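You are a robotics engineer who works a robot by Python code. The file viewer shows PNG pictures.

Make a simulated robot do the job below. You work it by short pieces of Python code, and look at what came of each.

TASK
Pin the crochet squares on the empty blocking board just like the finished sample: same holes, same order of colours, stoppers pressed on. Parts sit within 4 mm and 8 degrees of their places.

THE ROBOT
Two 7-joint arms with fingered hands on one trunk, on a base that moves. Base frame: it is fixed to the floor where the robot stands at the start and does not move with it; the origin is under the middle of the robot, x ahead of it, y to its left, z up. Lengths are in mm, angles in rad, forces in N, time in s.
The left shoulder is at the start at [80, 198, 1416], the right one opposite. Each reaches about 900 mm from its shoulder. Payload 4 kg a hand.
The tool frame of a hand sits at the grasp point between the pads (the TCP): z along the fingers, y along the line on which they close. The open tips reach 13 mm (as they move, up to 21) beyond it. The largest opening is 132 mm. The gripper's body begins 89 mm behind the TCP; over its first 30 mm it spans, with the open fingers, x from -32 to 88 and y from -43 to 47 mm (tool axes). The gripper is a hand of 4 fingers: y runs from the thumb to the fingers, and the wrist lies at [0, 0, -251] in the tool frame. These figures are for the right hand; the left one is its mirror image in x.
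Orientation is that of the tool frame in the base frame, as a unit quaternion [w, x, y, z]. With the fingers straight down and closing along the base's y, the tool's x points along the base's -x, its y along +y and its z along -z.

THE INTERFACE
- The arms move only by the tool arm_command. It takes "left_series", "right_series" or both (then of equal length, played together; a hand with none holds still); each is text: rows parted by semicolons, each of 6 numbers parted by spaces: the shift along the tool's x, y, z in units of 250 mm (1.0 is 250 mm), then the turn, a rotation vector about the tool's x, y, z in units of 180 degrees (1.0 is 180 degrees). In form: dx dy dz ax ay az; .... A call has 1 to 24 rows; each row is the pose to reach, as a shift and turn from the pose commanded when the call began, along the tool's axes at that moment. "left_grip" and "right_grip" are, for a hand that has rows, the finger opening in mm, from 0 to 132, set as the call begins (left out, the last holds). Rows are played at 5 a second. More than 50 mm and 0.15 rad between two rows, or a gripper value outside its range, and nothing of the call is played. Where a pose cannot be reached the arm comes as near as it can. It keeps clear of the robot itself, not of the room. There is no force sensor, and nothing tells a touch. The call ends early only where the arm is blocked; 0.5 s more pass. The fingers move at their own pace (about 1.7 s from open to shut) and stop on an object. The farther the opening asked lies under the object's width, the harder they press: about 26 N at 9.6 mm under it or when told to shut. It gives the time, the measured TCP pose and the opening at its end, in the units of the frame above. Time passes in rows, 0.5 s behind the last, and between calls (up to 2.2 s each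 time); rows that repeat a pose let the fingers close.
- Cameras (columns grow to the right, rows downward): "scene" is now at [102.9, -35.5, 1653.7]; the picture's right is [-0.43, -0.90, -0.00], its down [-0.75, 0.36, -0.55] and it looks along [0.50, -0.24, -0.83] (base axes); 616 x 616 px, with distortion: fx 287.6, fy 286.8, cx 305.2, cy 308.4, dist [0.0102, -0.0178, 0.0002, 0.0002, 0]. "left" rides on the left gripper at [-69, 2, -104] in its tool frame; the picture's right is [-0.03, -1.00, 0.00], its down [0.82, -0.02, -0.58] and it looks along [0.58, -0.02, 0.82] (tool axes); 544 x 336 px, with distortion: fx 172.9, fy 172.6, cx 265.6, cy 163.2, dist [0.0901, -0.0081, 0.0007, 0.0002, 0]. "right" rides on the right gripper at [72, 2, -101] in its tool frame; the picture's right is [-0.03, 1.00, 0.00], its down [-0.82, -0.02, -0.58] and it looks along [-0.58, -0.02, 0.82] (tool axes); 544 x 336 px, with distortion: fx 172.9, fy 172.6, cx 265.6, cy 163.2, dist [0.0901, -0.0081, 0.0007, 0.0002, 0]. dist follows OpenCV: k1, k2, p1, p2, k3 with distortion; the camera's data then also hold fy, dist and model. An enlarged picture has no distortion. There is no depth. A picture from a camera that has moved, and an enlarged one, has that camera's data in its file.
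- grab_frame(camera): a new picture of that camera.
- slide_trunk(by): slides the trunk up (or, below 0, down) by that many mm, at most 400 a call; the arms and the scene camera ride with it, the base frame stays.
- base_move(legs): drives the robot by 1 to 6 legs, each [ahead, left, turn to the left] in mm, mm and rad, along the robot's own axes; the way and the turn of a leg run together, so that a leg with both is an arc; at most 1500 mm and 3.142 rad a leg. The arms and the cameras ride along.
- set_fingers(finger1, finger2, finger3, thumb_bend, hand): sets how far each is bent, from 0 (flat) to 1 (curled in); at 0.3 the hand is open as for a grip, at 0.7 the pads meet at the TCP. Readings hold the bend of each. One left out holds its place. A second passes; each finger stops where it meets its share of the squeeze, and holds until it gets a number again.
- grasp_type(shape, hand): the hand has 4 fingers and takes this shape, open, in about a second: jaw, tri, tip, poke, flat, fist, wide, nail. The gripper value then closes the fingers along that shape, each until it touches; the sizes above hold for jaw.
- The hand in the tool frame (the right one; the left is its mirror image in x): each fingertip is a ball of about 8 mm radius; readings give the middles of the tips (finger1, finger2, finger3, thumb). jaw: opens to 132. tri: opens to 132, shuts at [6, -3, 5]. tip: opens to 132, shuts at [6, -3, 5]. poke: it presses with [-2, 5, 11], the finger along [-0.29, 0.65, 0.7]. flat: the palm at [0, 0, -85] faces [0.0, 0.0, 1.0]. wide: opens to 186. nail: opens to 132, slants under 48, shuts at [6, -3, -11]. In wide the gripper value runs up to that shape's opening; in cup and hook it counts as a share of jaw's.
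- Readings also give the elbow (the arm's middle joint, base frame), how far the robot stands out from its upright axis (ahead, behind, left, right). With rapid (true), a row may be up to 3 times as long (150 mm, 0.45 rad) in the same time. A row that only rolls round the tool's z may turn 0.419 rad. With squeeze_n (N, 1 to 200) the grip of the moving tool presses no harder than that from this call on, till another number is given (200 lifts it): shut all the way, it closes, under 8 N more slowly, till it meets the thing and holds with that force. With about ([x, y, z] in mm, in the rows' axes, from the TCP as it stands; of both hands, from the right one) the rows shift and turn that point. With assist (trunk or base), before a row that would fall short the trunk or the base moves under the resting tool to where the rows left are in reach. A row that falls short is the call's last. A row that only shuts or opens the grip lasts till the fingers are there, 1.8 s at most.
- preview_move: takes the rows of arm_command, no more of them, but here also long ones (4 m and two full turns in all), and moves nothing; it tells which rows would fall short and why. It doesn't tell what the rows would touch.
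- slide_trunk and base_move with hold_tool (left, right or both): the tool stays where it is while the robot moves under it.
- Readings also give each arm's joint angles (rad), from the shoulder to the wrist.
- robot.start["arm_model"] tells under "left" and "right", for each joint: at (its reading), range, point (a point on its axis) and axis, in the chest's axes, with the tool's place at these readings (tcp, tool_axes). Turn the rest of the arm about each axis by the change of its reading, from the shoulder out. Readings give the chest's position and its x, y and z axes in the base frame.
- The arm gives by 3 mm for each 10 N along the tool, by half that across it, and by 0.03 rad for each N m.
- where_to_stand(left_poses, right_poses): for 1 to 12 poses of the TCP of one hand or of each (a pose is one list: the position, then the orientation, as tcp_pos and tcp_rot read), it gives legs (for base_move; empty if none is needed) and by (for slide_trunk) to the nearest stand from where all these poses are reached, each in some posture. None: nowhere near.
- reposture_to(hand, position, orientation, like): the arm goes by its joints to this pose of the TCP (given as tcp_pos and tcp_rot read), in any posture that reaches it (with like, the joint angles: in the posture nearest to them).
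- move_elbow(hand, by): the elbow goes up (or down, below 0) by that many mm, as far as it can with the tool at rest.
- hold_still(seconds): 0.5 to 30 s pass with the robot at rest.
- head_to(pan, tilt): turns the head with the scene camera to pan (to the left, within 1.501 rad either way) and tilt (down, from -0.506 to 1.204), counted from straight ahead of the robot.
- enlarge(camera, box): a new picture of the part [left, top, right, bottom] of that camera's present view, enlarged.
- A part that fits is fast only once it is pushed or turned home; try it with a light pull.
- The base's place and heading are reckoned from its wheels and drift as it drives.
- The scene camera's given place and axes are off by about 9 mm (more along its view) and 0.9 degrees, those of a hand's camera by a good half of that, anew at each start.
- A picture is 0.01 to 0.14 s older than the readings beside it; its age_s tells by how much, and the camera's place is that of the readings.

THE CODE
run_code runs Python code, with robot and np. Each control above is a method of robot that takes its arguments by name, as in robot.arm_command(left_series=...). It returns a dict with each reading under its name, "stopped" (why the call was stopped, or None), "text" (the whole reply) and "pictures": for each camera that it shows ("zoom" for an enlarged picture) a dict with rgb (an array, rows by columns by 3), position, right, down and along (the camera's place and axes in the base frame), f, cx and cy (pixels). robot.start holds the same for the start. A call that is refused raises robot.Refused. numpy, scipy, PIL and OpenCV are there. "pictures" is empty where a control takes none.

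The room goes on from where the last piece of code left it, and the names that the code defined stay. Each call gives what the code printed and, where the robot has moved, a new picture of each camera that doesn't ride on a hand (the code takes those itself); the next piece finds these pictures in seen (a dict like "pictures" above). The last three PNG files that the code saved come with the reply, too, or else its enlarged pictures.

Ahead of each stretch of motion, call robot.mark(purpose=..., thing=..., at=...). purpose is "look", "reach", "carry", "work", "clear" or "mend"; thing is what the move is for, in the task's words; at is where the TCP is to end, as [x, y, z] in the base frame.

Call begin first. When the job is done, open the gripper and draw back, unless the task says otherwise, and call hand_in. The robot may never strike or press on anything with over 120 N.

Request:
begin()

```text
The code runs in /workdir/runs/start0.
time: 0.0
left_tcp_pos: [529.1, -17.0, 1009.6]
left_tcp_rot: [-0.001, 0.0, 1.0, 0.001]
left_gripper_width: 131.9
left_shape: jaw
left_bend: [0.3, 0.3, 0.3, 0.3]
left_fingertips: [[-17.9, 74.0, 5.0], [18.8, 73.9, 4.6], [17.7, -73.6, 5.1], [-17.1, -74.2, 4.8]]
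left_joint angles: [-0.443, 0.414, 0.309, 1.302, 1.958, 2.738, -2.311]
left_elbow: [266.6, 107.9, 1155.5]
right_tcp_pos: [173.3, -474.4, 1009.1]
right_tcp_rot: [-0.001, 0.0, 1.0, 0.001]
right_gripper_width: 132.1
right_shape: jaw
right_bend: [0.3, 0.3, 0.3, 0.3]
right_fingertips: [[18.6, 74.5, 4.7], [-17.4, 74.7, 5.3], [-18.3, -74.4, 5.1], [17.7, -74.3, 4.7]]
right_joint angles: [1.253, -0.799, 1.335, 1.445, 2.061, 2.62, -0.761]
right_elbow: [80.7, -195.0, 1172.8]
trunk travel left (down, up): [-825.0, 15.0]
robot x, y, heading: [-0.4, -0.2, -0.002]
stands out: [624.0, 275.0, 287.0, 557.0]
chest position: [2.5, -2.0, 1414.3]
chest axes: [[1.0, 0.0, -0.0016], [0.0, 1.0, 0.001], [0.0016, -0.001, 1.0]]
head pan, tilt: [-0.449, 0.983]
at 0 s; pictures: scene
```

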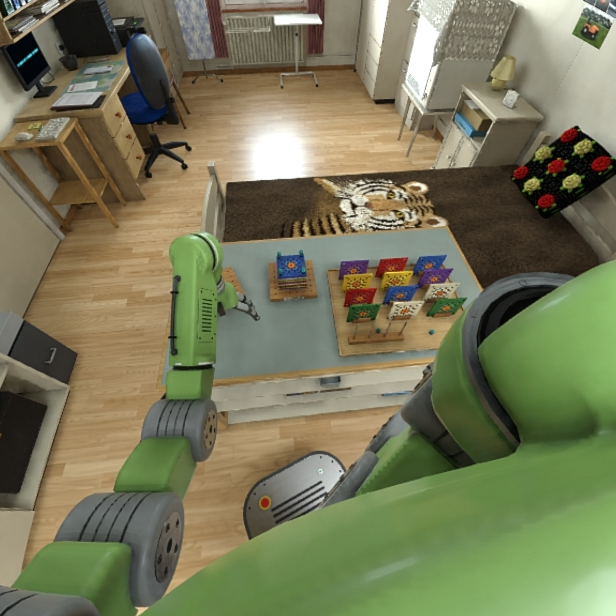

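```python
print(robot.start.keys())
print(robot.start["arm_model"])
for k,v in robot.start['pictures'].items():
    print(k,{a:b for a,b in v.items() if a!='rgb'})
from PIL import Image
def save(p,name,s=1):
    im=Image.fromarray(p['rgb'] if isinstance(p,dict) else p)
    if s!=1: im=im.resize((int(im.width*s),int(im.height*s)),Image.LANCZOS)
    im.save(name)
r=robot.enlarge(camera='scene',box=[200,220,480,400]); print(r['text']);Z0=r['pictures']['zoom']
r=robot.enlarge(camera='scene',box=[255,235,330,310]); Z1=r['pictures']['zoom']
r=robot.enlarge(camera='scene',box=[325,235,475,365]); Z2=r['pictures']['zoom']
print({a:b for a,b in Z2.items() if a!='rgb'})
```

```text
dict_keys(['stopped', 'text', 'time', 'left_tcp_pos', 'left_tcp_rot', 'left_gripper_width', 'left_shape', 'left_bend', 'left_fingertips', 'left_joint angles', 'left_elbow', 'right_tcp_pos', 'right_tcp_rot', 'right_gripper_width', 'right_shape', 'right_bend', 'right_fingertips', 'right_joint angles', 'right_elbow', 'trunk travel left (down, up)', 'robot x, y, heading', 'stands out', 'chest position', 'chest axes', 'head pan, tilt', 'pictures', 'arm_model'])
{'left': {'at': [-0.44349, 0.41434, 0.30927, 1.30289, 1.95861, 2.73825, -2.31012], 'range': [[-1.8675, 1.8675], [-1.15192, 2.16421], [-0.45379, 1.65806], [0.03491, 2.56563], [-2.86234, 2.86234], [-2.86234, 2.86234], [-3.00197, 3.00197]], 'point': [[77.6, 199.1, 100.1], [77.7, 199.0, 0.1], [139.1, 169.8, -153.5], [264.0, 110.4, -255.3], [357.5, 66.0, -244.5], [525.7, -13.8, -152.8], [525.8, -13.9, -222.8]], 'axis': [[-0.0016, 0.001, 1.0], [-0.4291, -0.9033, 0.0003], [-0.4291, -0.9033, 0.0003], [-0.4291, -0.9033, 0.0003], [-0.8104, 0.3849, -0.4418], [-0.5846, 0.6404, 0.4981], [-0.0023, 0.0011, 1.0]], 'slides': [False, False, False, False, False, False,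 False], 'tcp': [526.3, -14.1, -404.2], 'tool_axes': [[-1.0, 0.0, -0.0023], [0.0, 1.0, -0.0011], [0.0023, -0.0011, -1.0]]}, 'right': {'at': [1.25227, -0.79936, 1.33588, 1.44583, 2.06176, 2.61974, -0.76166], 'range': [[-1.8675, 1.8675], [-1.15192, 2.16421], [-0.45379, 1.65806], [0.03491, 2.56563], [-2.86234, 2.86234], [-2.86234, 2.86234], [-3.00197, 3.00197]], 'point': [[77.6, -196.0, 100.5], [77.7, -196.1, 0.5], [40.2, -81.8, -116.8], [77.0, -192.9, -242.6], [109.5, -291.6, -236.4], [168.9, -472.1, -153.1], [169.1, -472.2, -223.1]], 'axis': [[0.0016, -0.001, -1.0], [-0.9497, -0.3131, -0.0012], [-0.9497, -0.3131, -0.0012], [-0.9497, -0.3131, -0.0012], [0.2864, -0.87, 0.4013], [0.6278, -0.5981, -0.4982], [0.0022, -0.001, -1.0]], 'slides': [False, False, False, False, False, False, False], 'tcp': [169.5, -472.3, -404.4], 'tool_axes': [[-1.0, 0.0, -0.0022], [0.0, 1.0, -0.001], [0.0022, -0.001, -1.0]]}}
scene {'position': array([ 102.9,  -35.5, 1653.7]), 'right': array([-4.332e-01, -9.013e-01, -2.000e-04]), 'down': array([-0.7505,  0.3608, -0.5538]), 'along': array([ 0.4992, -0.2397, -0.8327]), 'f': 287.6, 'cx': 305.2, 'cy': 308.4, 'fy': 286.8, 'dist': array([ 0.0102, -0.0178,  0.0002,  0.0002,  0.    ]), 'model': 'radial', 'age_s': 0.031}
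right {'position': array([ 100.4, -473.8, 1111.1]), 'right': array([2.650e-02, 9.997e-01, 8.000e-04]), 'down': array([ 0.8163, -0.0221,  0.5771]), 'along': array([ 0.5769, -0.0147, -0.8167]), 'f': 172.9, 'cx': 265.6, 'cy': 163.2, 'fy': 172.6, 'dist': array([ 0.0901, -0.0081,  0.0007,  0.0002,  0.    ]), 'model': 'radial', 'age_s': 0.023}
left {'position': array([ 598.4,  -15.7, 1113.1]), 'right': array([ 2.490e-02, -9.997e-01, -3.000e-04]), 'down': array([-0.8154, -0.0205,  0.5786]), 'along': array([-0.5784, -0.0142, -0.8156]), 'f': 172.9, 'cx': 265.6, 'cy': 163.2, 'fy': 172.6, 'dist': array([ 0.0901, -0.0081,  0.0007,  0.0002,  0.    ]), 'model': 'radial', 'age_s': 0.02}
2.20 times; it has an f, cx and cy of its own
{'position': array([ 102.9,  -35.5, 1653.7]), 'right': array([-4.332e-01, -9.013e-01, -2.000e-04]), 'down': array([-0.7505,  0.3608, -0.5538]), 'along': array([ 0.4992, -0.2397, -0.8327]), 'f': 1183.0, 'cx': -81.7, 'cy': 342.6, 'age_s': 0.031}
at 0 s; pictures: 002_zoom.png, 003_zoom.png, 004_zoom.png
```

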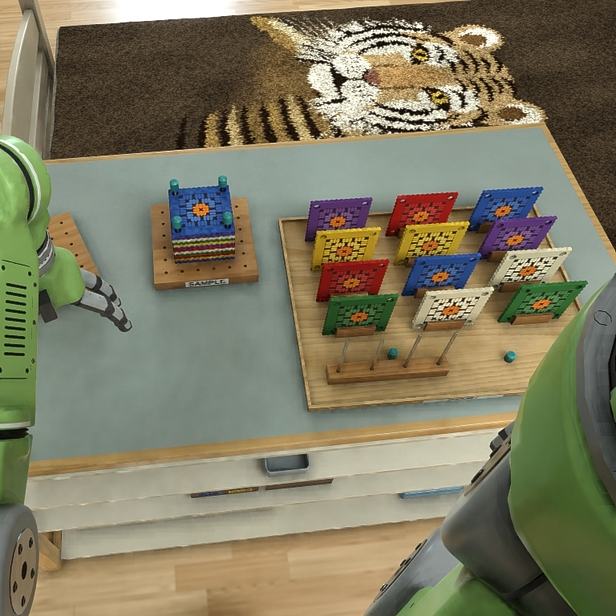

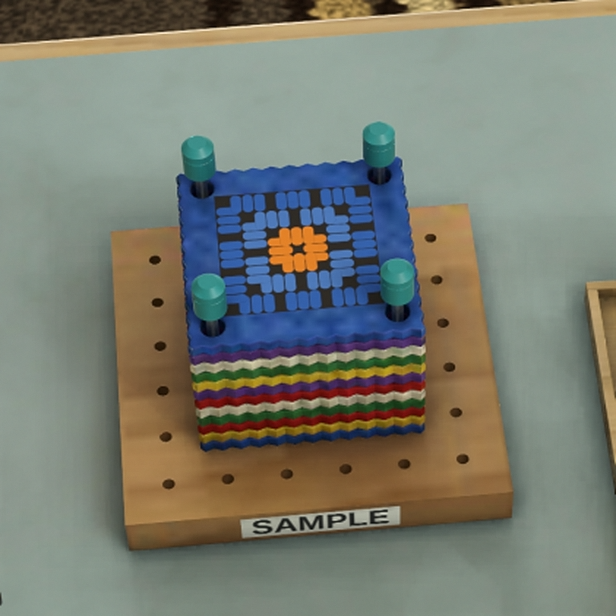

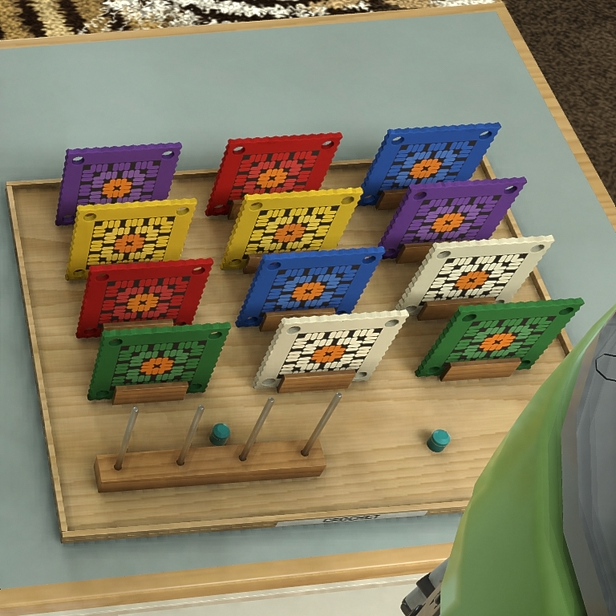

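```python
L=robot.grab_frame(camera='left')['pictures']['left'];R=robot.grab_frame(camera='right')['pictures']['right']
save(L,'L.png',2);save(R,'R.png',2)
r=robot.enlarge(camera='scene',box=[270,260,315,305]); save(r['pictures']['zoom'],'z.png',1.5)
```

```text
at 0 s; pictures: L.png, R.png, z.png
```

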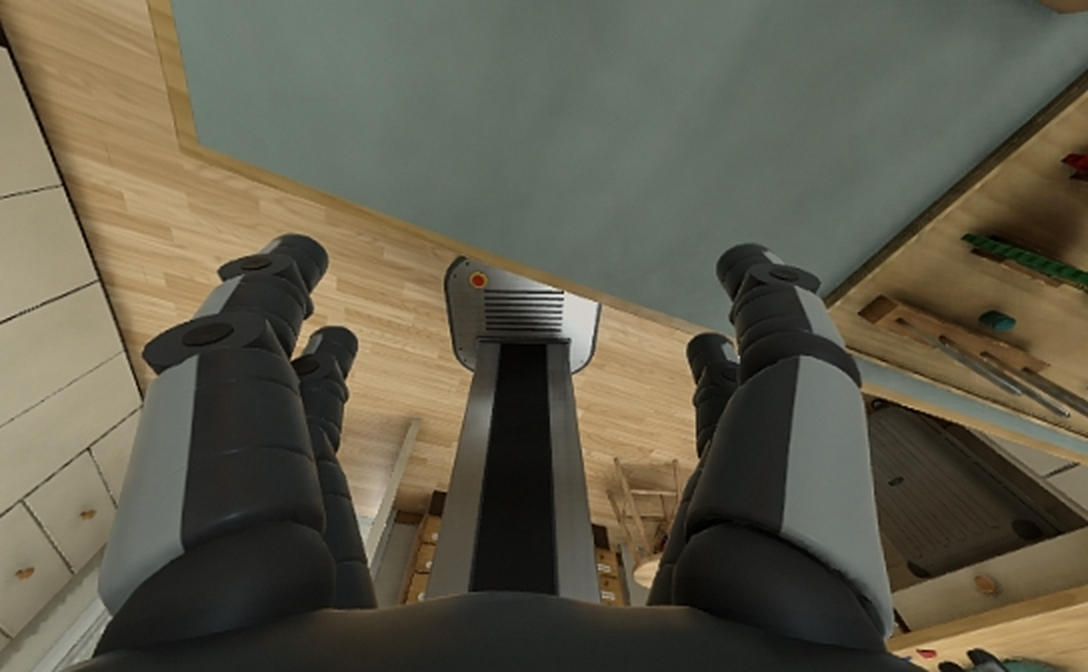

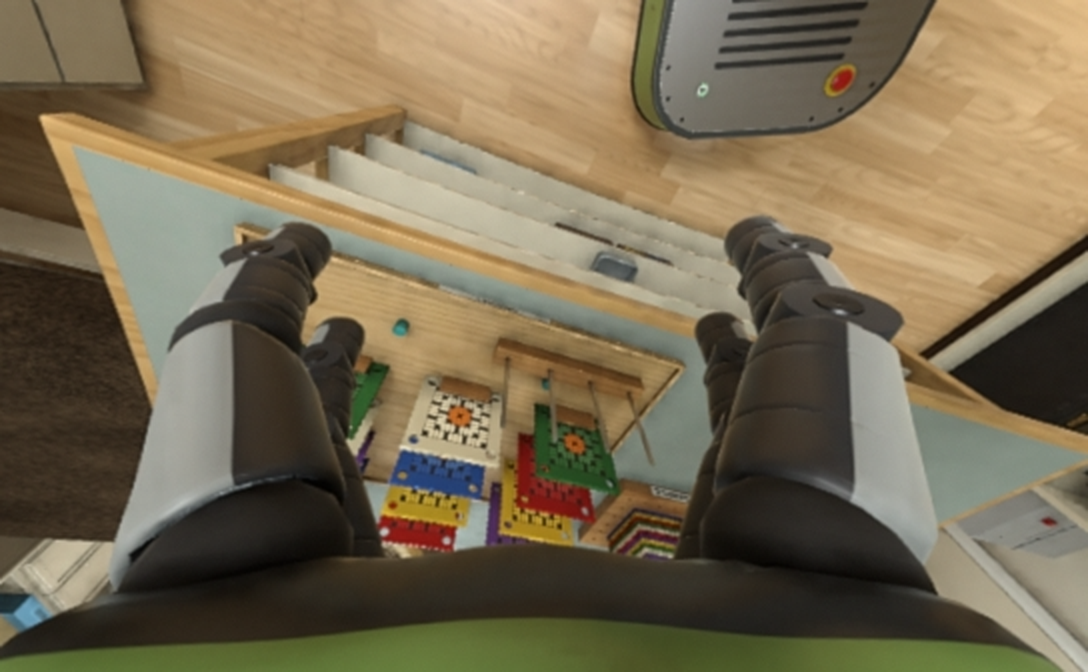

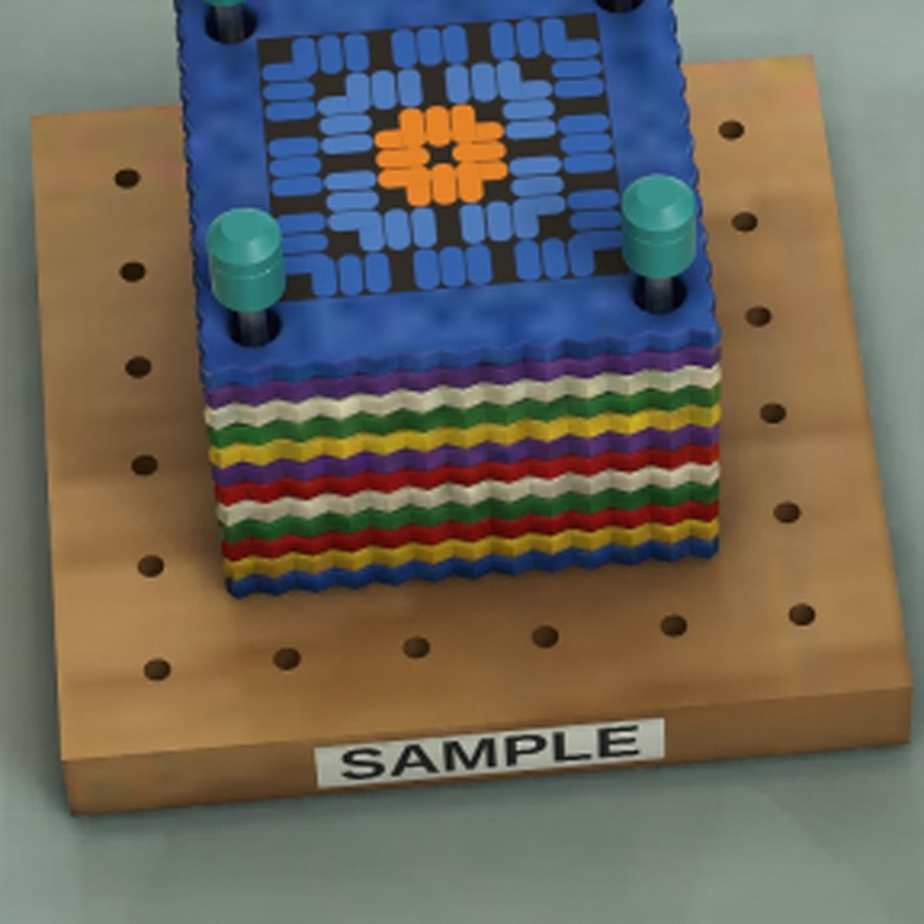

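```python
import cv2, pickle
from scipy.spatial.transform import Rotation as Rot
from scipy.optimize import least_squares
np.set_printoptions(precision=2,suppress=True,linewidth=150)
def camR(p): 
    M=np.array([p['right'],p['down'],p['along']]).T
    u,_,vt=np.linalg.svd(M); return u@vt
def ray(p,uv):
    uv=np.array(uv,float)
    if 'dist' in p:
        K=np.array([[p['f'],0,p['cx']],[0,p['fy'],p['cy']],[0,0,1]])
        n=cv2.undistortPointsIter(uv.reshape(-1,1,2),K,np.array(p['dist']),None,None,(3,50,1e-9)).reshape(-1,2)
    else:
        n=(uv.reshape(-1,2)-[p['cx'],p['cy']])/p['f']
    d=np.c_[n,np.ones(len(n))]@camR(p).T
    d/=np.linalg.norm(d,axis=1)[:,None]
    return d if uv.ndim>1 else d[0]
def proj(p,X):
    X=np.array(X,float); Y=(X.reshape(-1,3)-p['position'])@camR(p)
    n=Y[:,:2]/Y[:,2:]
    if 'dist' in p:
        k1,k2,p1,p2,k3=p['dist']; r2=(n**2).sum(1); x,y=n.T
        s=1+k1*r2+k2*r2**2+k3*r2**3
        n=np.c_[x*s+2*p1*x*y+p2*(r2+2*x*x),y*s+p1*(r2+2*y*y)+2*p2*x*y]
        uv=n*[p['f'],p['fy']]+[p['cx'],p['cy']]
    else: uv=n*p['f']+[p['cx'],p['cy']]
    return uv if X.ndim>1 else uv[0]
def onz(p,uv,z):
    d=ray(p,uv); t=(z-p['position'][2])/d[...,2]
    return p['position']+d*(t[...,None] if d.ndim>1 else t)
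def tri(obs):
    A=np.zeros((3,3));b=np.zeros(3)
    for p,uv in obs:
        d=ray(p,uv);M=np.eye(3)-np.outer(d,d);A+=M;b+=M@p['position']
    X=np.linalg.solve(A,b)
    return X,[np.linalg.norm(np.cross(X-p['position'],ray(p,uv))) for p,uv in obs]
def zoom(cam,box):
    return robot.enlarge(camera=cam,box=[int(round(b)) for b in box])['pictures']['zoom']
S0=robot.start['pictures']['scene']
Za=zoom('scene',[335,310,395,370]);Zb=zoom('right',[230,150,350,270]);Zc=zoom('left',[410,110,544,244])
for z in (Za,Zb,Zc): print(z['rgb'].shape,z['f'],z['cx'],z['cy'])
save(Za,'a.png',1.5);save(Zb,'b.png',1.5);save(Zc,'c.png',1.5)
```

```text
(616, 616, 3) 2945.8 -304.2 -16.5
(333, 544, 3) 493.3 204.5 37.6
(333, 544, 3) 456.5 -154.1 132.9
at 0 s; pictures: a.png, b.png, c.png
```

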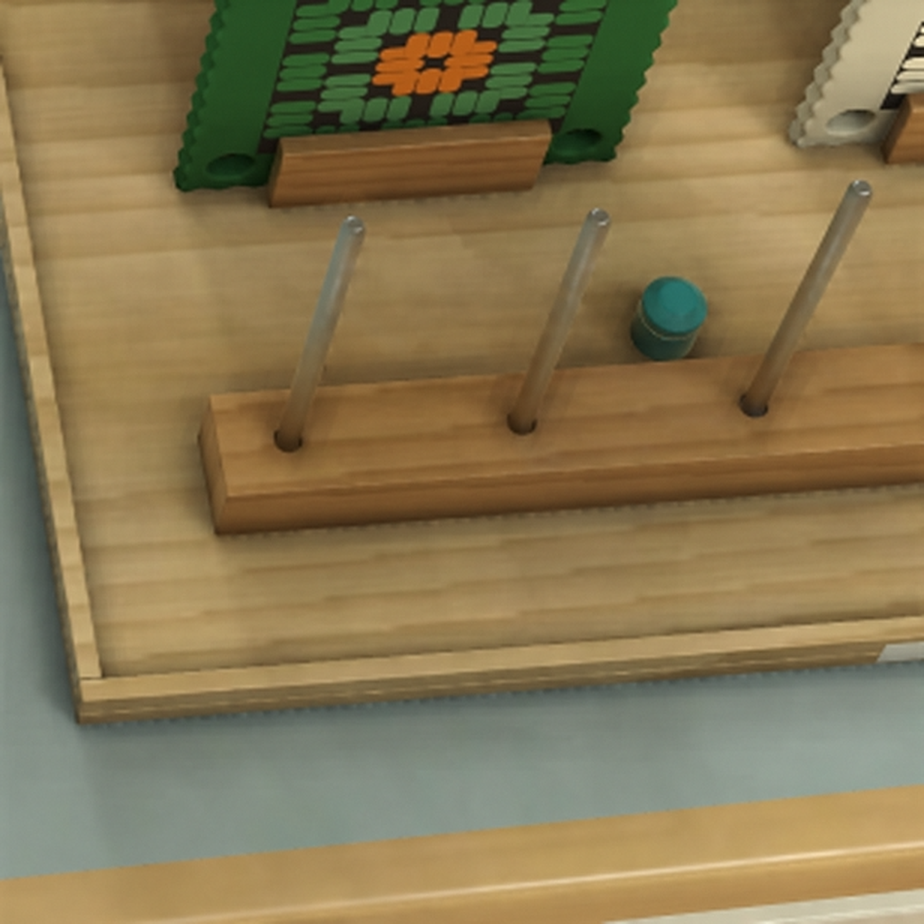

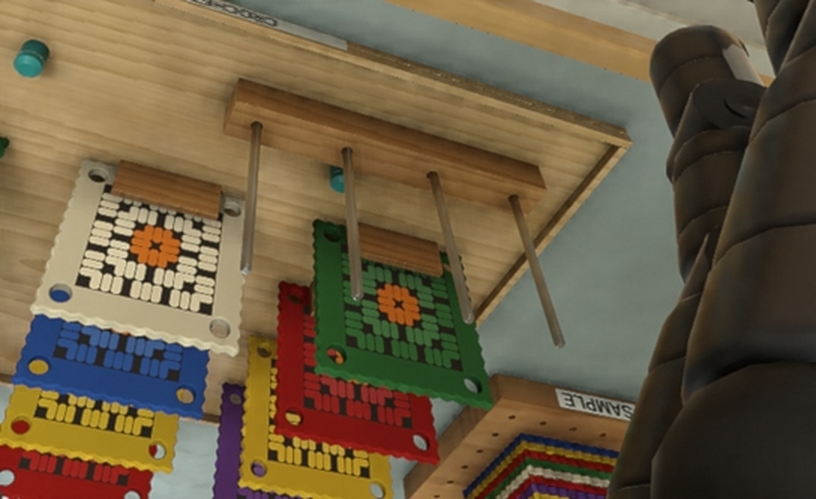

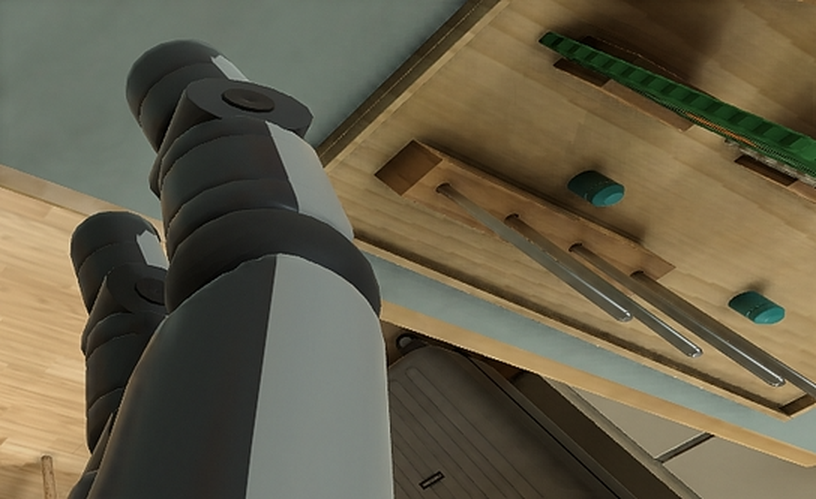

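```python
def u(x,y,s=1.5): return ((x+.5)/s-.5,(y+.5)/s-.5)
print('pin1 top',tri([(Za,u(352,226)),(Zb,u(560,344)),(Zc,u(625,316))]))
print('pin2 top',tri([(Za,u(597,218)),(Zb,u(470,320)),(Zc,u(695,351))]))
print('pin3 top',tri([(Za,u(860,189)),(Zb,u(358,297)),(Zc,u(777,381))]))
print('pin1 base',tri([(Za,u(288,440)),(Zb,u(514,198)),(Zc,u(444,188))]))
print('pin2 base',tri([(Za,u(522,424)),(Zb,u(433,175)),(Zc,u(512,219))]))
print('pin3 base',tri([(Za,u(755,407)),(Zb,u(347,151)),(Zc,u(576,248))]))
print('tray corner',tri([(Za,u(79,682)),(Zb,u(632,143))]))
print('stop1 top',tri([(Za,u(673,302)),(Zc,u(610,195))]))
print('green top right hole', tri([(Z2,(218,334)),(Zb,u(336,356))]), tri([(Z2,(111,340)),(Zb,u(471,385))]))
print('green bottom holes', tri([(Za,u(231,167)),(Z2,(100,391))])[1], tri([(Za,u(577,142)),(Zb,u(332,235))]))
```

```text
pin1 top (array([ 415.62, -362.97,  913.83]), [np.float64(9.573679079493076), np.float64(8.010735369946454), np.float64(5.698918564681137)])
pin2 top (array([ 396.49, -406.69,  913.89]), [np.float64(9.719658234299043), np.float64(8.250757421959511), np.float64(5.641548930394246)])
pin3 top (array([ 379.32, -456.89,  913.79]), [np.float64(10.326937479380492), np.float64(8.678695999860302), np.float64(5.962559825697297)])
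pin1 base (array([ 414.91, -364.15,  822.95]), [np.float64(11.088800806437508), np.float64(8.646316194149657), np.float64(5.281040314568061)])
pin2 base (array([ 396.45, -410.91,  822.96]), [np.float64(11.454126811483288), np.float64(9.169659224253133), np.float64(5.304156588984779)])
pin3 base (array([ 378.11, -457.95,  822.9 ]), [np.float64(11.95189624349399), np.float64(9.671644069295875), np.float64(5.41018934768118)])
tray corner (array([ 397.46, -299.9 ,  798.05]), [np.float64(9.753058186031806), np.float64(9.753058186031913)])
stop1 top (array([ 412.95, -449.01,  831.16]), [np.float64(4.452197836723641), np.float64(4.452197836723563)])
green top right hole (array([ 469.18, -470.9 ,  878.32]), [np.float64(4.785860277338154), np.float64(4.7858602773377985)]) (array([ 501.7 , -393.43,  876.72]), [np.float64(4.26252818342693), np.float64(4.262528183426985)])
green bottom holes [np.float64(4.284627301013664e-11), np.float64(4.294487512440771e-11)] (array([ 471.83, -471.07,  791.91]), [np.float64(5.753834303631754), np.float64(5.7538343036320185)])
at 0 s; pictures: none, as the robot has not moved
```

```python
Zd=zoom('scene',[195,250,280,335]);save(Zd,'a.png',1.5)
Ze=zoom('right',[90,90,230,230]);save(Ze,'b.png',1.5)
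Zf=zoom('right',[320,90,460,230]);save(Zf,'c.png',1.5)
for nm,uv in dict(tableFL=(163,384),tableFR=(430,362),tableBR=(447,227),tableBL=(220,243),sampleFL=(270,302),sampleFR=(317,298),boardBR=(231,267)).items():
    print(nm,onz(S0,uv,785))
```

```text
tableFL [560.73 231.18 785.  ]
tableFR [ 262.11 -557.84  785.  ]
tableBR [  743.91 -1045.38   785.  ]
tableBL [1084.71 -103.29  785.  ]
sampleFL [ 705.42 -181.08  785.  ]
sampleFR [ 646.64 -345.28  785.  ]
boardBR [ 932.86 -104.01  785.  ]
at 0 s; pictures: a.png, b.png, c.png
```

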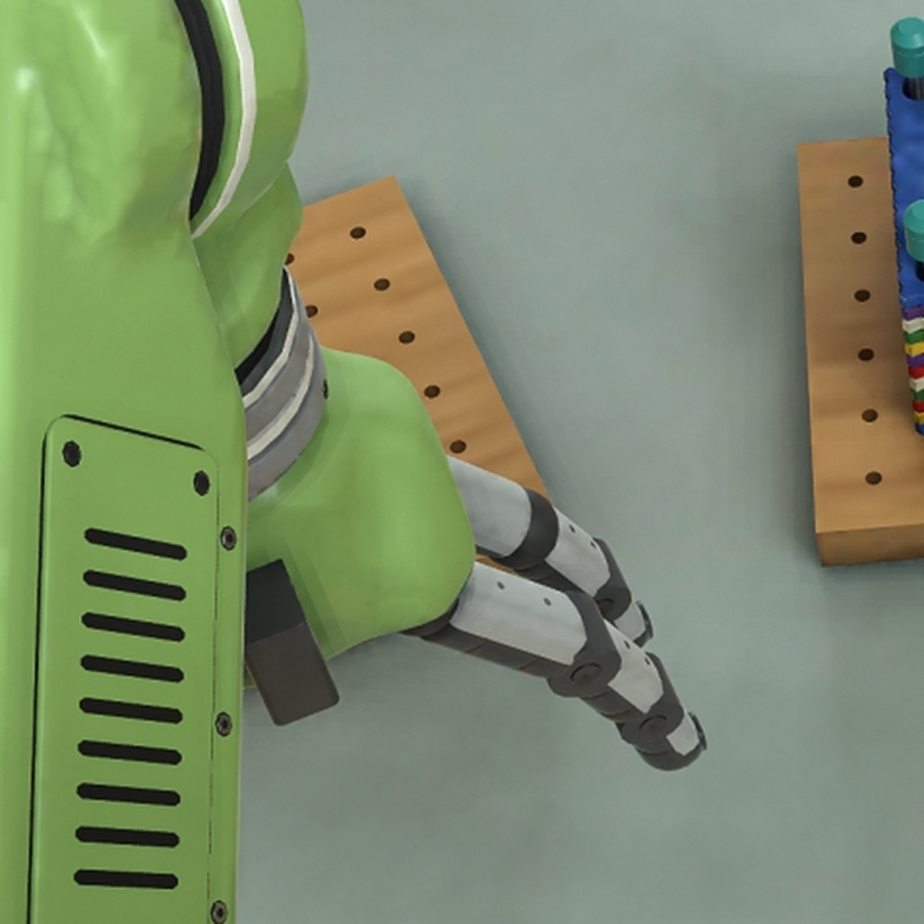

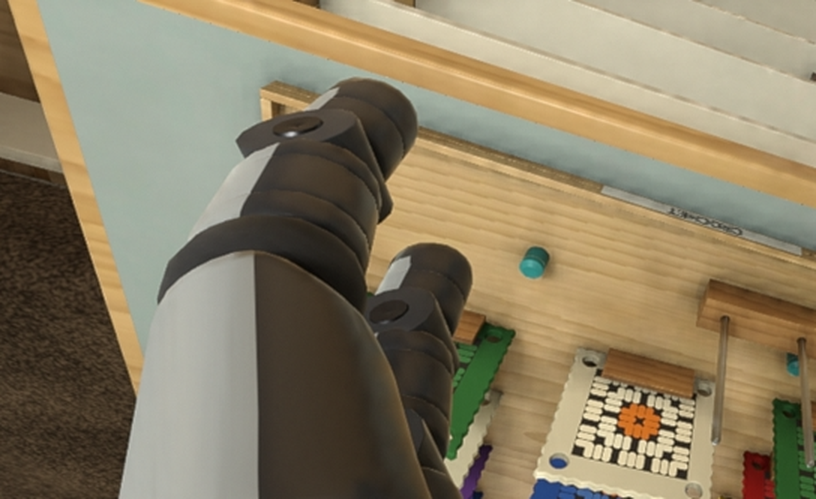

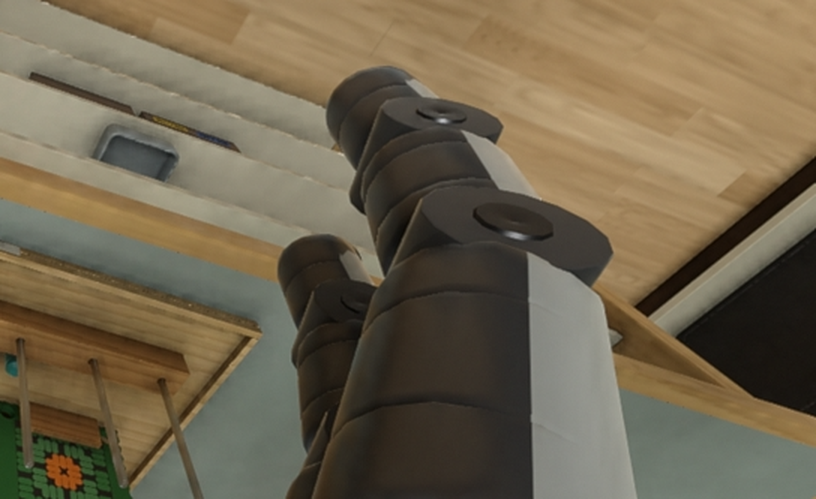

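```python
th=-0.362; Aax=np.array([np.cos(th),np.sin(th),0]); Lax=np.array([-np.sin(th),np.cos(th),0])
def T(X): X=np.array(X); return np.array([X@Aax,X@Lax,X[...,2]]).T
holes={'g1':[(111,340),(218,334)],'w2':[(294,327),(398,321)],'g3':[(470,315),(571,309)],'r1':[(100,274),(202,269)],'b2':[(273,263),(372,258)],'w3':[(442,251),(541,245)],
'y1':[(90,215),(186,209)],'y2':[(254,203),(351,198)],'p3':[(420,193),(515,187)],'p1':[(77,158),(171,153)],'r2':[(237,148),(331,143)],'b3':[(395,138),(489,132)]}
for k,v in holes.items():
    P=onz(Z2,np.array(v),877); print(k,T(P.mean(0)),np.linalg.norm(P[0]-P[1]), T(P[0]-P[1]))
print('board holes')
for uv in [(358,233),(381,284),(407,337),(432,391),(458,446),(311,311)]:
    P=onz(Zd,u(*uv),805); print(P,T(P))
print('sample holes')
for uv in [(155,260),(168,484),(463,459),(431,238)]:
    P=onz(Z1,uv,805); print(P,T(P))
print('sample stoppers')
for uv in [(198,148),(379,132),(209,287),(398,269)]:
    for z in (905,915,925):
        P=onz(Z1,uv,z); print(T(P),end=' ')
    print()
print('base')
Zg=zoom('scene',[230,430,370,570]);save(Zg,'a.png')
Zh=zoom('left',[200,110,330,210]);save(Zh,'b.png',1.5)
Zi=zoom('right',[290,0,490,122]);save(Zi,'c.png',1.5)
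```

```text
g1 [ 611.98 -235.5   877.  ] 85.4749816885353 [ 1.64 85.46  0.  ]
w2 [ 611.85 -382.07  877.  ] 84.21450133852048 [ 1.45 84.2   0.  ]
g3 [ 611.25 -524.85  877.  ] 82.87571474573852 [ 1.25 82.87  0.  ]
r1 [ 676.86 -237.46  877.  ] 84.48026817252965 [ 2.14 84.45  0.  ]
b2 [ 675.89 -380.89  877.  ] 82.96929724129787 [ 1.94 82.95  0.  ]
w3 [ 676.62 -524.68  877.  ] 84.36075568968981 [ 0.93 84.36  0.  ]
y1 [ 740.32 -238.76  877.  ] 82.62885745750816 [ 0.5  82.63  0.  ]
y2 [ 740.8  -381.58  877.  ] 84.29874017585884 [ 1.67 84.28 -0.  ]
p3 [ 740.15 -526.47  877.  ] 83.93575059850984 [ 0.43 83.93  0.  ]
p1 [ 805.1  -238.62  877.  ] 83.59910147399242 [ 1.29 83.59  0.  ]
r2 [ 804.64 -382.11  877.  ] 84.57472111254337 [ 1.3  84.56  0.  ]
b3 [ 804.93 -525.86  877.  ] 85.98147249559905 [ 0.12 85.98 -0.  ]
board holes
[896.92 -84.66 805.  ] [868.78 238.47 805.  ]
[870.54 -84.91 805.  ] [844.19 228.9  805.  ]
[843.46 -85.81 805.  ] [819.19 218.46 805.  ]
[816.76 -86.25 805.  ] [794.37 208.59 805.  ]
[790.13 -86.86 805.  ] [769.69 198.6  805.  ]
[869.33 -59.03 805.  ] [833.9  252.67 805.  ]
sample holes
[ 842.53 -254.3   805.  ] [877.99  60.56 805.  ]
[ 716.46 -209.08  805.  ] [744.07  58.2  805.  ]
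[ 671.82 -334.23  805.  ] [746.65 -74.64 805.  ]
[ 797.97 -379.51  805.  ] [880.65 -72.32 805.  ]
sample stoppers
[850.98  33.38 905.  ] [841.07  32.98 915.  ] [831.16  32.58 925.  ] 
[853.83 -46.27 905.  ] [843.88 -45.61 915.  ] [833.93 -44.95 925.  ] 
[770.36  31.67 905.  ] [761.52  31.29 915.  ] [752.69  30.91 925.  ] 
[773.5 -48.  905. ] [764.63 -47.31 915.  ] [755.75 -46.63 925.  ] 
base
at 0 s; pictures: a.png, b.png, c.png
```

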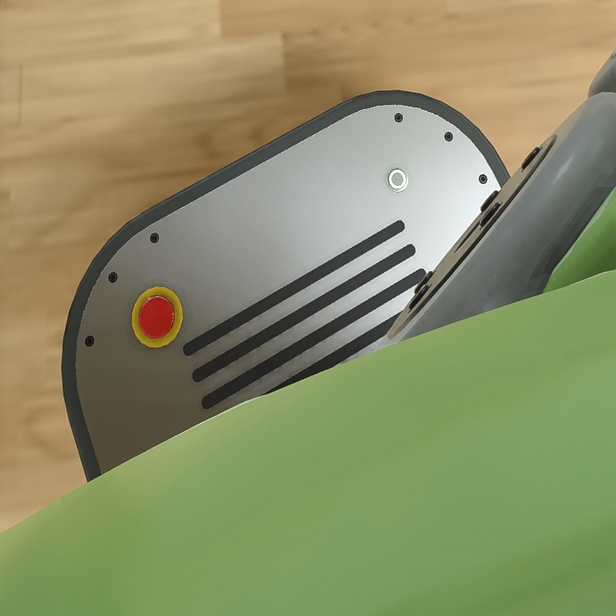

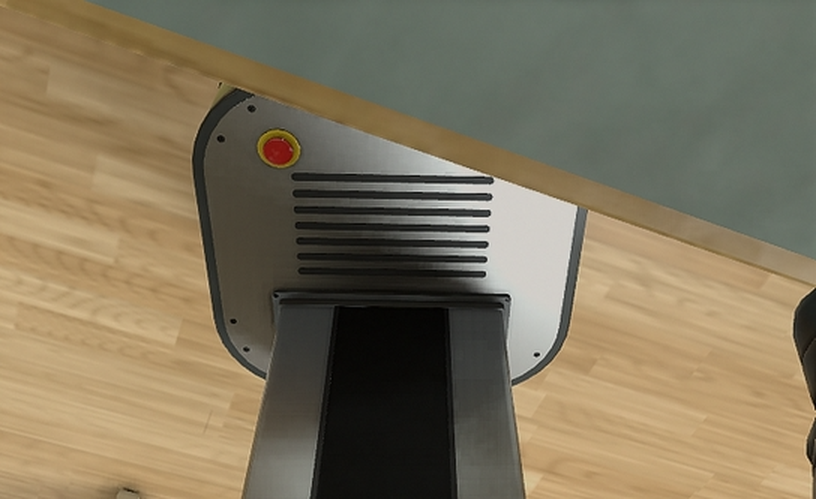

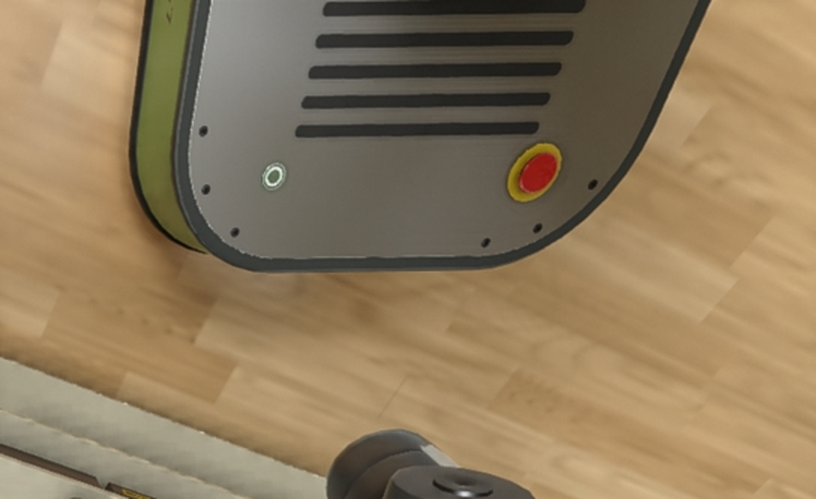

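```python
E,res=tri([(Zg,(157,317)),(Zh,u(279,150)),(Zi,u(537,172))]);print('estop',E,res)
G,res=tri([(Zg,(397,179)),(Zi,u(273,176))]);print('btn',G,res)
zb=G[2]
for uv in [(63,390),(80,280),(120,228),(240,155),(360,95),(400,90),(450,108),(505,175)]: print(onz(Zg,uv,zb))
for uv in [(193,165),(212,330),(262,378),(585,215),(570,340)]: print(onz(Zh,u(*uv),zb))
for uv in [(130,160),(150,222),(200,250)]: print('low',onz(Zi,u(*uv),50))
print('leg foot',T(onz(R,u(403,125,2),0)), T(onz(Z0,(55,567),0)))
for uv in [(60,557),(440,518)]: print('shelf', [T(onz(Z0,uv,z)) for z in (50,100,150)])
print('top edge',T(onz(Z0,(40,472),785)),T(onz(Z0,(500,425),785)))
AM=robot.start['arm_model']
def fk(side,q,all=False):
    m=AM[side]; Rm=np.eye(3); t=np.zeros(3); pts=[];axs=[]
    for i in range(7):
        p=np.array(m['point'][i]);a=np.array(m['axis'][i]);a=a/np.linalg.norm(a)
        pts.append(Rm@p+t);axs.append(Rm@a)
        Ri=Rot.from_rotvec(a*(q[i]-m['at'][i])).as_matrix()
        t=t+Rm@(p-Ri@p);Rm=Rm@Ri
    P=Rm@np.array(m['tcp'])+t; Rt=Rm@np.array(m['tool_axes']).T
    return (P,Rt,np.array(pts),np.array(axs)) if all else (P,Rt)
print(fk('right',np.zeros(7),True))
```

```text
estop [152.   114.47 263.96] [np.float64(9.735675253778467), np.float64(4.851514749970691), np.float64(7.825786410902792)]
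btn [ 153.62 -136.69  252.32] [np.float64(11.380693600123207), np.float64(11.38069360012321)]
[147.95 212.26 252.32]
[220.65 170.56 252.32]
[243.83 121.96 252.32]
[250.61  -6.49 252.32]
[ 247.12 -137.16  252.32]
[ 233.64 -175.76  252.32]
[ 197.29 -213.58  252.32]
[ 122.17 -233.87  252.32]
[120.39 217.66 252.32]
[-119.79  222.16  252.32]
[-201.56  164.17  252.32]
[  65.5  -232.06  252.32]
[-124.94 -239.5   252.32]
low [ 131.57 -230.72   50.  ]
low [ 196.   -197.61   50.  ]
low [ 228.26 -130.2    50.  ]
leg foot [ 483.32 -698.87    0.  ] [469.39 408.04   0.  ]
shelf [array([480.3 , 385.36,  50.  ]), array([468.72, 373.45, 100.  ]), array([457.14, 361.54, 150.  ])]
shelf [array([ 491.96, -549.32,   50.  ]), array([ 480.02, -532.1 ,  100.  ]), array([ 468.07, -514.87,  150.  ])]
top edge [426.52 245.33 785.  ] [ 439.62 -419.17  785.  ]
(array([  79.22, -197.  , -891.96]), array([[ 0.,  1.,  0.],
       [ 1., -0., -0.],
       [-0.,  0., -1.]]), array([[  77.6 , -196.  ,  100.5 ],
       [  77.74, -196.16,    0.5 ],
       [  77.99, -196.29, -167.52],
       [ 114.31, -196.45, -335.46],
       [  78.44, -196.58, -433.18],
       [  78.75, -196.73, -640.66],
       [  78.87, -196.84, -710.66]]), array([[ 0.  , -0.  , -1.  ],
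       [-0.  , -1.  ,  0.  ],
       [-0.  , -1.  ,  0.  ],
       [-0.  , -1.  ,  0.  ],
       [ 0.  , -0.  , -1.  ],
       [ 0.  , -0.87, -0.5 ],
       [ 0.  , -0.  , -1.  ]]))
at 0 s; pictures: none, as the robot has not moved
```

```python
def Rz(a): return Rot.from_rotvec([0,0,a]).as_matrix()
def Rv(v): return Rot.from_rotvec(v).as_matrix()
ZERO={s:fk(s,np.zeros(7),True) for s in ('left','right')}
print(ZERO['left'])
LIM=np.array(AM['right']['range'])
def wrap(a): return (a+np.pi)%(2*np.pi)-np.pi
def ik(side,P,Rt,j3,sg=1):
    P0,R0,pts,axs=ZERO[side]
    W=P-Rt[:,2]*251.3; S=pts[1]; d=W-S
    hd=np.arctan2(d[1],d[0]); j1=hd*np.sign(axs[0][2]); r=np.hypot(d[0],d[1])
    c=lambda v:complex(v[0],v[2])
    u_=c(pts[2]-pts[1])+c(pts[3]-pts[2])*np.exp(1j*j3); f=c(pts[5]-pts[3]); w=complex(r,d[2])
    cs=(abs(w)**2-abs(u_)**2-abs(f)**2)/(2*abs(u_)*abs(f))
    if abs(cs)>1: return None
    j4=wrap(np.arccos(cs)+np.angle(u_)-np.angle(f)-j3)
    j2=wrap(np.angle(w)-np.angle(u_+f*np.exp(1j*(j3+j4))))
    Rf=Rz(hd)@Rv([0,-(j2+j3+j4),0]); M=Rf.T@Rt@R0.T
    cb=M[2,2]; x=(cb-.25)/.75
    if x<-1: return None
    j6=sg*np.arccos(min(x,1)); R6=Rv(axs[5]/np.linalg.norm(axs[5])*j6)
    v=R6[:,2]; al=wrap(np.arctan2(M[1,2],M[0,2])-np.arctan2(v[1],v[0]))
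    N=R6.T@Rz(-al)@M; ga=np.arctan2(N[1,0],N[0,0])
    return np.array([j1,j2,j3,j4,al*np.sign(axs[4][2]),j6,ga*np.sign(axs[6][2])])
for s in ('left','right'):
    q=np.array(AM[s]['at']);print(ik(s,*fk(s,q),q[2]),q)
def frame(z,y):
    z=np.array(z,float);z/=np.linalg.norm(z);y=np.array(y,float);y=y-z*(y@z);y/=np.linalg.norm(y);return np.array([np.cross(y,z),y,z]).T
def best(side,P,Rt,stand,sg=1):
    a,l,psi,zs=stand; Rb=Rz(psi); Pc=Rb.T@(np.array(P)-[a,l,zs]); Rc=Rb.T@Rt
    b=(-1,None)
    for j3 in np.linspace(-.3,1.55,9):
        q=ik(side,Pc,Rc,j3,sg)
        if q is None: continue
        m=np.minimum(q-LIM[:,0],LIM[:,1]-q)[[0,1,2,3,5]].min()
        if m>b[0]: b=(m,q)
    return b
bh=np.radians(21.9); Bd=np.array([np.cos(bh),np.sin(bh),0]); Bc=np.array([782,275,0.])
poses=[]
for a_ in (612,805):
    for l_ in (-237,-526):
        for z_ in (880,930): poses.append(((a_,l_,z_),frame([0,0,-1],[1,0,0])))
for z_ in (850,930): poses.append((Bc-44*Bd+[0,0,z_],frame(Bd,[0,0,1])))
out=[]
for psi in np.radians([0,15,30,45,60,75]):
    a=465-25-(130*abs(np.cos(psi))+110*abs(np.sin(psi))+120)
    for l in range(-250,101,35):
        for zs in range(1230,1430,30):
            ms=[best('right',P,Rt,(a,l,psi,zs))[0] for P,Rt in poses]
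            out.append((min(ms),round(a),l,round(np.degrees(psi)),zs,np.round(ms,2)))
out.sort(key=lambda t:-t[0])
for o in out[:25]: print(o)
```

```text
(array([  79.24,  197.81, -892.36]), array([[ 0.,  1.,  0.],
       [ 1., -0., -0.],
       [-0.,  0., -1.]]), array([[  77.6 ,  199.1 ,  100.1 ],
       [  77.71,  198.97,    0.1 ],
       [  78.06,  198.81, -167.87],
       [ 114.26,  198.6 , -335.75],
       [  78.38,  198.5 , -433.43],
       [  78.78,  198.21, -640.96],
       [  78.95,  198.11, -710.96]]), array([[-0.  ,  0.  ,  1.  ],
       [ 0.  , -1.  ,  0.  ],
       [ 0.  , -1.  ,  0.  ],
       [ 0.  , -1.  ,  0.  ],
       [-0.  ,  0.  ,  1.  ],
       [-0.  , -0.87,  0.5 ],
       [-0.  ,  0.  ,  1.  ]]))
[-0.44  0.41  0.31  1.3   1.97  2.73 -2.31] [-0.44  0.41  0.31  1.3   1.96  2.74 -2.31]
[ 1.25 -0.8   1.34  1.45  2.07  2.61 -0.76] [ 1.25 -0.8   1.34  1.45  2.06  2.62 -0.76]
(np.float64(0.33931), 152, -40, 30, 1350, array([0.49, 0.34, 0.47, 0.47, 0.68, 0.56, 0.39, 0.54, 0.45, 0.85]))
(np.float64(0.19010069867278068), 150, -110, 45, 1350, array([0.37, 0.27, 0.19, 0.19, 0.64, 0.52, 0.46, 0.46, 0.39, 0.84]))
(np.float64(0.14175030799146837), 150, -75, 45, 1350, array([0.4 , 0.3 , 0.14, 0.14, 0.65, 0.53, 0.41, 0.41, 0.62, 0.85]))
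(np.float64(0.14175030799146837), 150, -75, 45, 1380, array([0.52, 0.38, 0.14, 0.14, 0.74, 0.57, 0.39, 0.41, 0.39, 0.82]))
(np.float64(0.10806000000000004), 190, -40, 0, 1290, array([0.31, 0.11, 0.41, 0.3 , 0.54, 0.43, 0.47, 0.62, 0.39, 0.72]))
(np.float64(0.10806000000000004), 166, -40, 15, 1320, array([0.34, 0.11, 0.57, 0.34, 0.61, 0.45, 0.45, 0.62, 0.39, 0.79]))
(np.float64(0.10806000000000004), 152, -75, 30, 1320, array([0.34, 0.11, 0.52, 0.34, 0.58, 0.47, 0.62, 0.63, 0.51, 0.85]))
(np.float64(0.10806000000000004), 152, -40, 30, 1320, array([0.34, 0.11, 0.47, 0.34, 0.59, 0.49, 0.45, 0.62, 0.62, 0.85]))
(np.float64(0.10806000000000004), 150, -145, 45, 1320, array([0.31, 0.11, 0.25, 0.25, 0.57, 0.34, 0.51, 0.51, 0.39, 0.82]))
(np.float64(0.10806000000000004), 150, -110, 45, 1320, array([0.31, 0.11, 0.19, 0.19, 0.57, 0.35, 0.46, 0.46, 0.62, 0.85]))
(np.float64(0.10806000000000004), 150, -75, 45, 1320, array([0.31, 0.11, 0.14, 0.14, 0.57, 0.37, 0.41, 0.41, 0.69, 0.94]))
(np.float64(0.10104570225073939), 166, -5, 15, 1290, array([0.28, 0.1 , 0.51, 0.34, 0.56, 0.48, 0.39, 0.46, 0.67, 0.89]))
(np.float64(0.09905351341162616), 150, -40, 45, 1320, array([0.33, 0.11, 0.1 , 0.1 , 0.57, 0.4 , 0.36, 0.36, 0.84, 0.85]))
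(np.float64(0.09283650924327969), 166, -40, 15, 1290, array([0.28, 0.09, 0.41, 0.3 , 0.54, 0.46, 0.58, 0.57, 0.62, 0.85]))
(np.float64(0.09134660894533297), 166, -75, 15, 1290, array([0.28, 0.09, 0.34, 0.18, 0.54, 0.45, 0.62, 0.51, 0.39, 0.75]))
(np.float64(0.07772553832145102), 152, -5, 30, 1290, array([0.27, 0.08, 0.42, 0.34, 0.54, 0.36, 0.39, 0.42, 0.85, 0.9 ]))
(np.float64(0.07543069653333223), 150, -145, 45, 1290, array([0.26, 0.08, 0.25, 0.11, 0.45, 0.34, 0.51, 0.51, 0.62, 0.85]))
(np.float64(0.07450005605881493), 150, -180, 45, 1290, array([0.27, 0.07, 0.31, 0.11, 0.46, 0.34, 0.56, 0.38, 0.39, 0.78]))
(np.float64(0.07158899847595102), 150, -110, 45, 1290, array([0.28, 0.07, 0.19, 0.19, 0.46, 0.34, 0.46, 0.46, 0.71, 0.93]))
(np.float64(0.06866162151049737), 152, -40, 30, 1290, array([0.27, 0.07, 0.45, 0.34, 0.57, 0.34, 0.58, 0.56, 0.76, 0.97]))
(np.float64(0.06572512985743773), 150, -75, 45, 1290, array([0.27, 0.07, 0.14, 0.14, 0.48, 0.34, 0.41, 0.41, 0.85, 0.92]))
(np.float64(0.06559437031752724), 152, -75, 30, 1290, array([0.27, 0.07, 0.35, 0.22, 0.57, 0.34, 0.62, 0.49, 0.62, 0.85]))
(np.float64(0.0653031828657018), 152, -110, 30, 1290, array([0.27, 0.07, 0.34, 0.11, 0.57, 0.34, 0.59, 0.47, 0.51, 0.85]))
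(np.float64(0.06365680738040513), 150, -40, 45, 1290, array([0.27, 0.06, 0.1 , 0.1 , 0.51, 0.34, 0.36, 0.36, 0.85, 0.85]))
(np.float64(0.03136042948293882), 160, -250, 60, 1290, array([0.17, 0.06, 0.03, 0.03, 0.37, 0.25, 0.31, 0.31, 0.39, 0.73]))
at 0 s; pictures: none, as the robot has not moved
```

```python
import time
SIZE={'scene':(616,616),'left':(544,336),'right':(544,336)}
F0={'scene':(287.6,305.2,308.4),'left':(172.9,265.6,163.2),'right':(172.9,265.6,163.2)}
STATE={'stand':0,'last':robot.start}
def big(cam,box,s=6):
    """stitched, undistorted view; box in pixels of the plain picture"""
    W,H=SIZE[cam]; f,cx,cy=F0[cam]; tw,th_=W/s,H/s
    l,t,r,b=box; nx=max(1,int(np.ceil((r-l-tw)/(tw*.88)))+1); ny=max(1,int(np.ceil((b-t-th_)/(th_*.88)))+1)
    xs=np.linspace(l,r-tw,nx) if nx>1 else [(l+r-tw)/2]; ys=np.linspace(t,b-th_,ny) if ny>1 else [(t+b-th_)/2]
    tiles=[]
    for y in ys:
        for x in xs:
            x=np.clip(x,0,W-tw); y=np.clip(y,0,H-th_)
            tiles.append(zoom(cam,[x,y,x+tw,y+th_]))
    F=f*s; ext=[]
    for z in tiles:
        h,w=z['rgb'].shape[:2]; ext.append([-z['cx']/z['f'],-z['cy']/z['f'],(w-1-z['cx'])/z['f'],(h-1-z['cy'])/z['f']])
    ext=np.array(ext); x0,y0=ext[:,:2].min(0); x1,y1=ext[:,2:].max(0)
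    w,h=int((x1-x0)*F),int((y1-y0)*F); acc=np.zeros((h,w,3),np.float32); wt=np.zeros((h,w),np.float32)
    for z in tiles:
        k=z['f']/F; M=np.array([[k,0,z['cx']+x0*z['f']],[0,k,z['cy']+y0*z['f']]])
        hh,ww=z['rgb'].shape[:2]; m=np.minimum.outer(np.minimum(np.arange(hh),np.arange(hh)[::-1]),np.minimum(np.arange(ww),np.arange(ww)[::-1])).astype(np.float32)+.01
        im=cv2.warpAffine(z['rgb'].astype(np.float32),M,(w,h),flags=cv2.INTER_CUBIC|cv2.WARP_INVERSE_MAP,borderMode=cv2.BORDER_REPLICATE)
        m=cv2.warpAffine(m,M,(w,h),flags=cv2.INTER_LINEAR|cv2.WARP_INVERSE_MAP)
        acc+=im*m[...,None]; wt+=m
    z=tiles[0]
    return dict(rgb=np.clip(acc/np.maximum(wt,1e-6)[...,None],0,255).astype(np.uint8),position=z['position'],right=z['right'],down=z['down'],along=z['along'],f=F,cx=-x0*F,cy=-y0*F,cam=cam,stand=STATE['stand'])
t0=time.time()
P0s=big('scene',[200,235,480,370]); print(time.time()-t0)
P0r=big('right',[110,105,350,285]); P0l=big('left',[405,60,544,225]); print(time.time()-t0)
save(P0s,'a.png');save(P0r,'b.png');save(P0l,'c.png'); print(P0s['rgb'].shape,P0r['rgb'].shape,P0l['rgb'].shape)
```

```text
5.910729169845581
18.06792640686035
(810, 1679, 3) (1051, 1402, 3) (928, 754, 3)
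at 0 s; pictures: a.png, b.png, c.png
```

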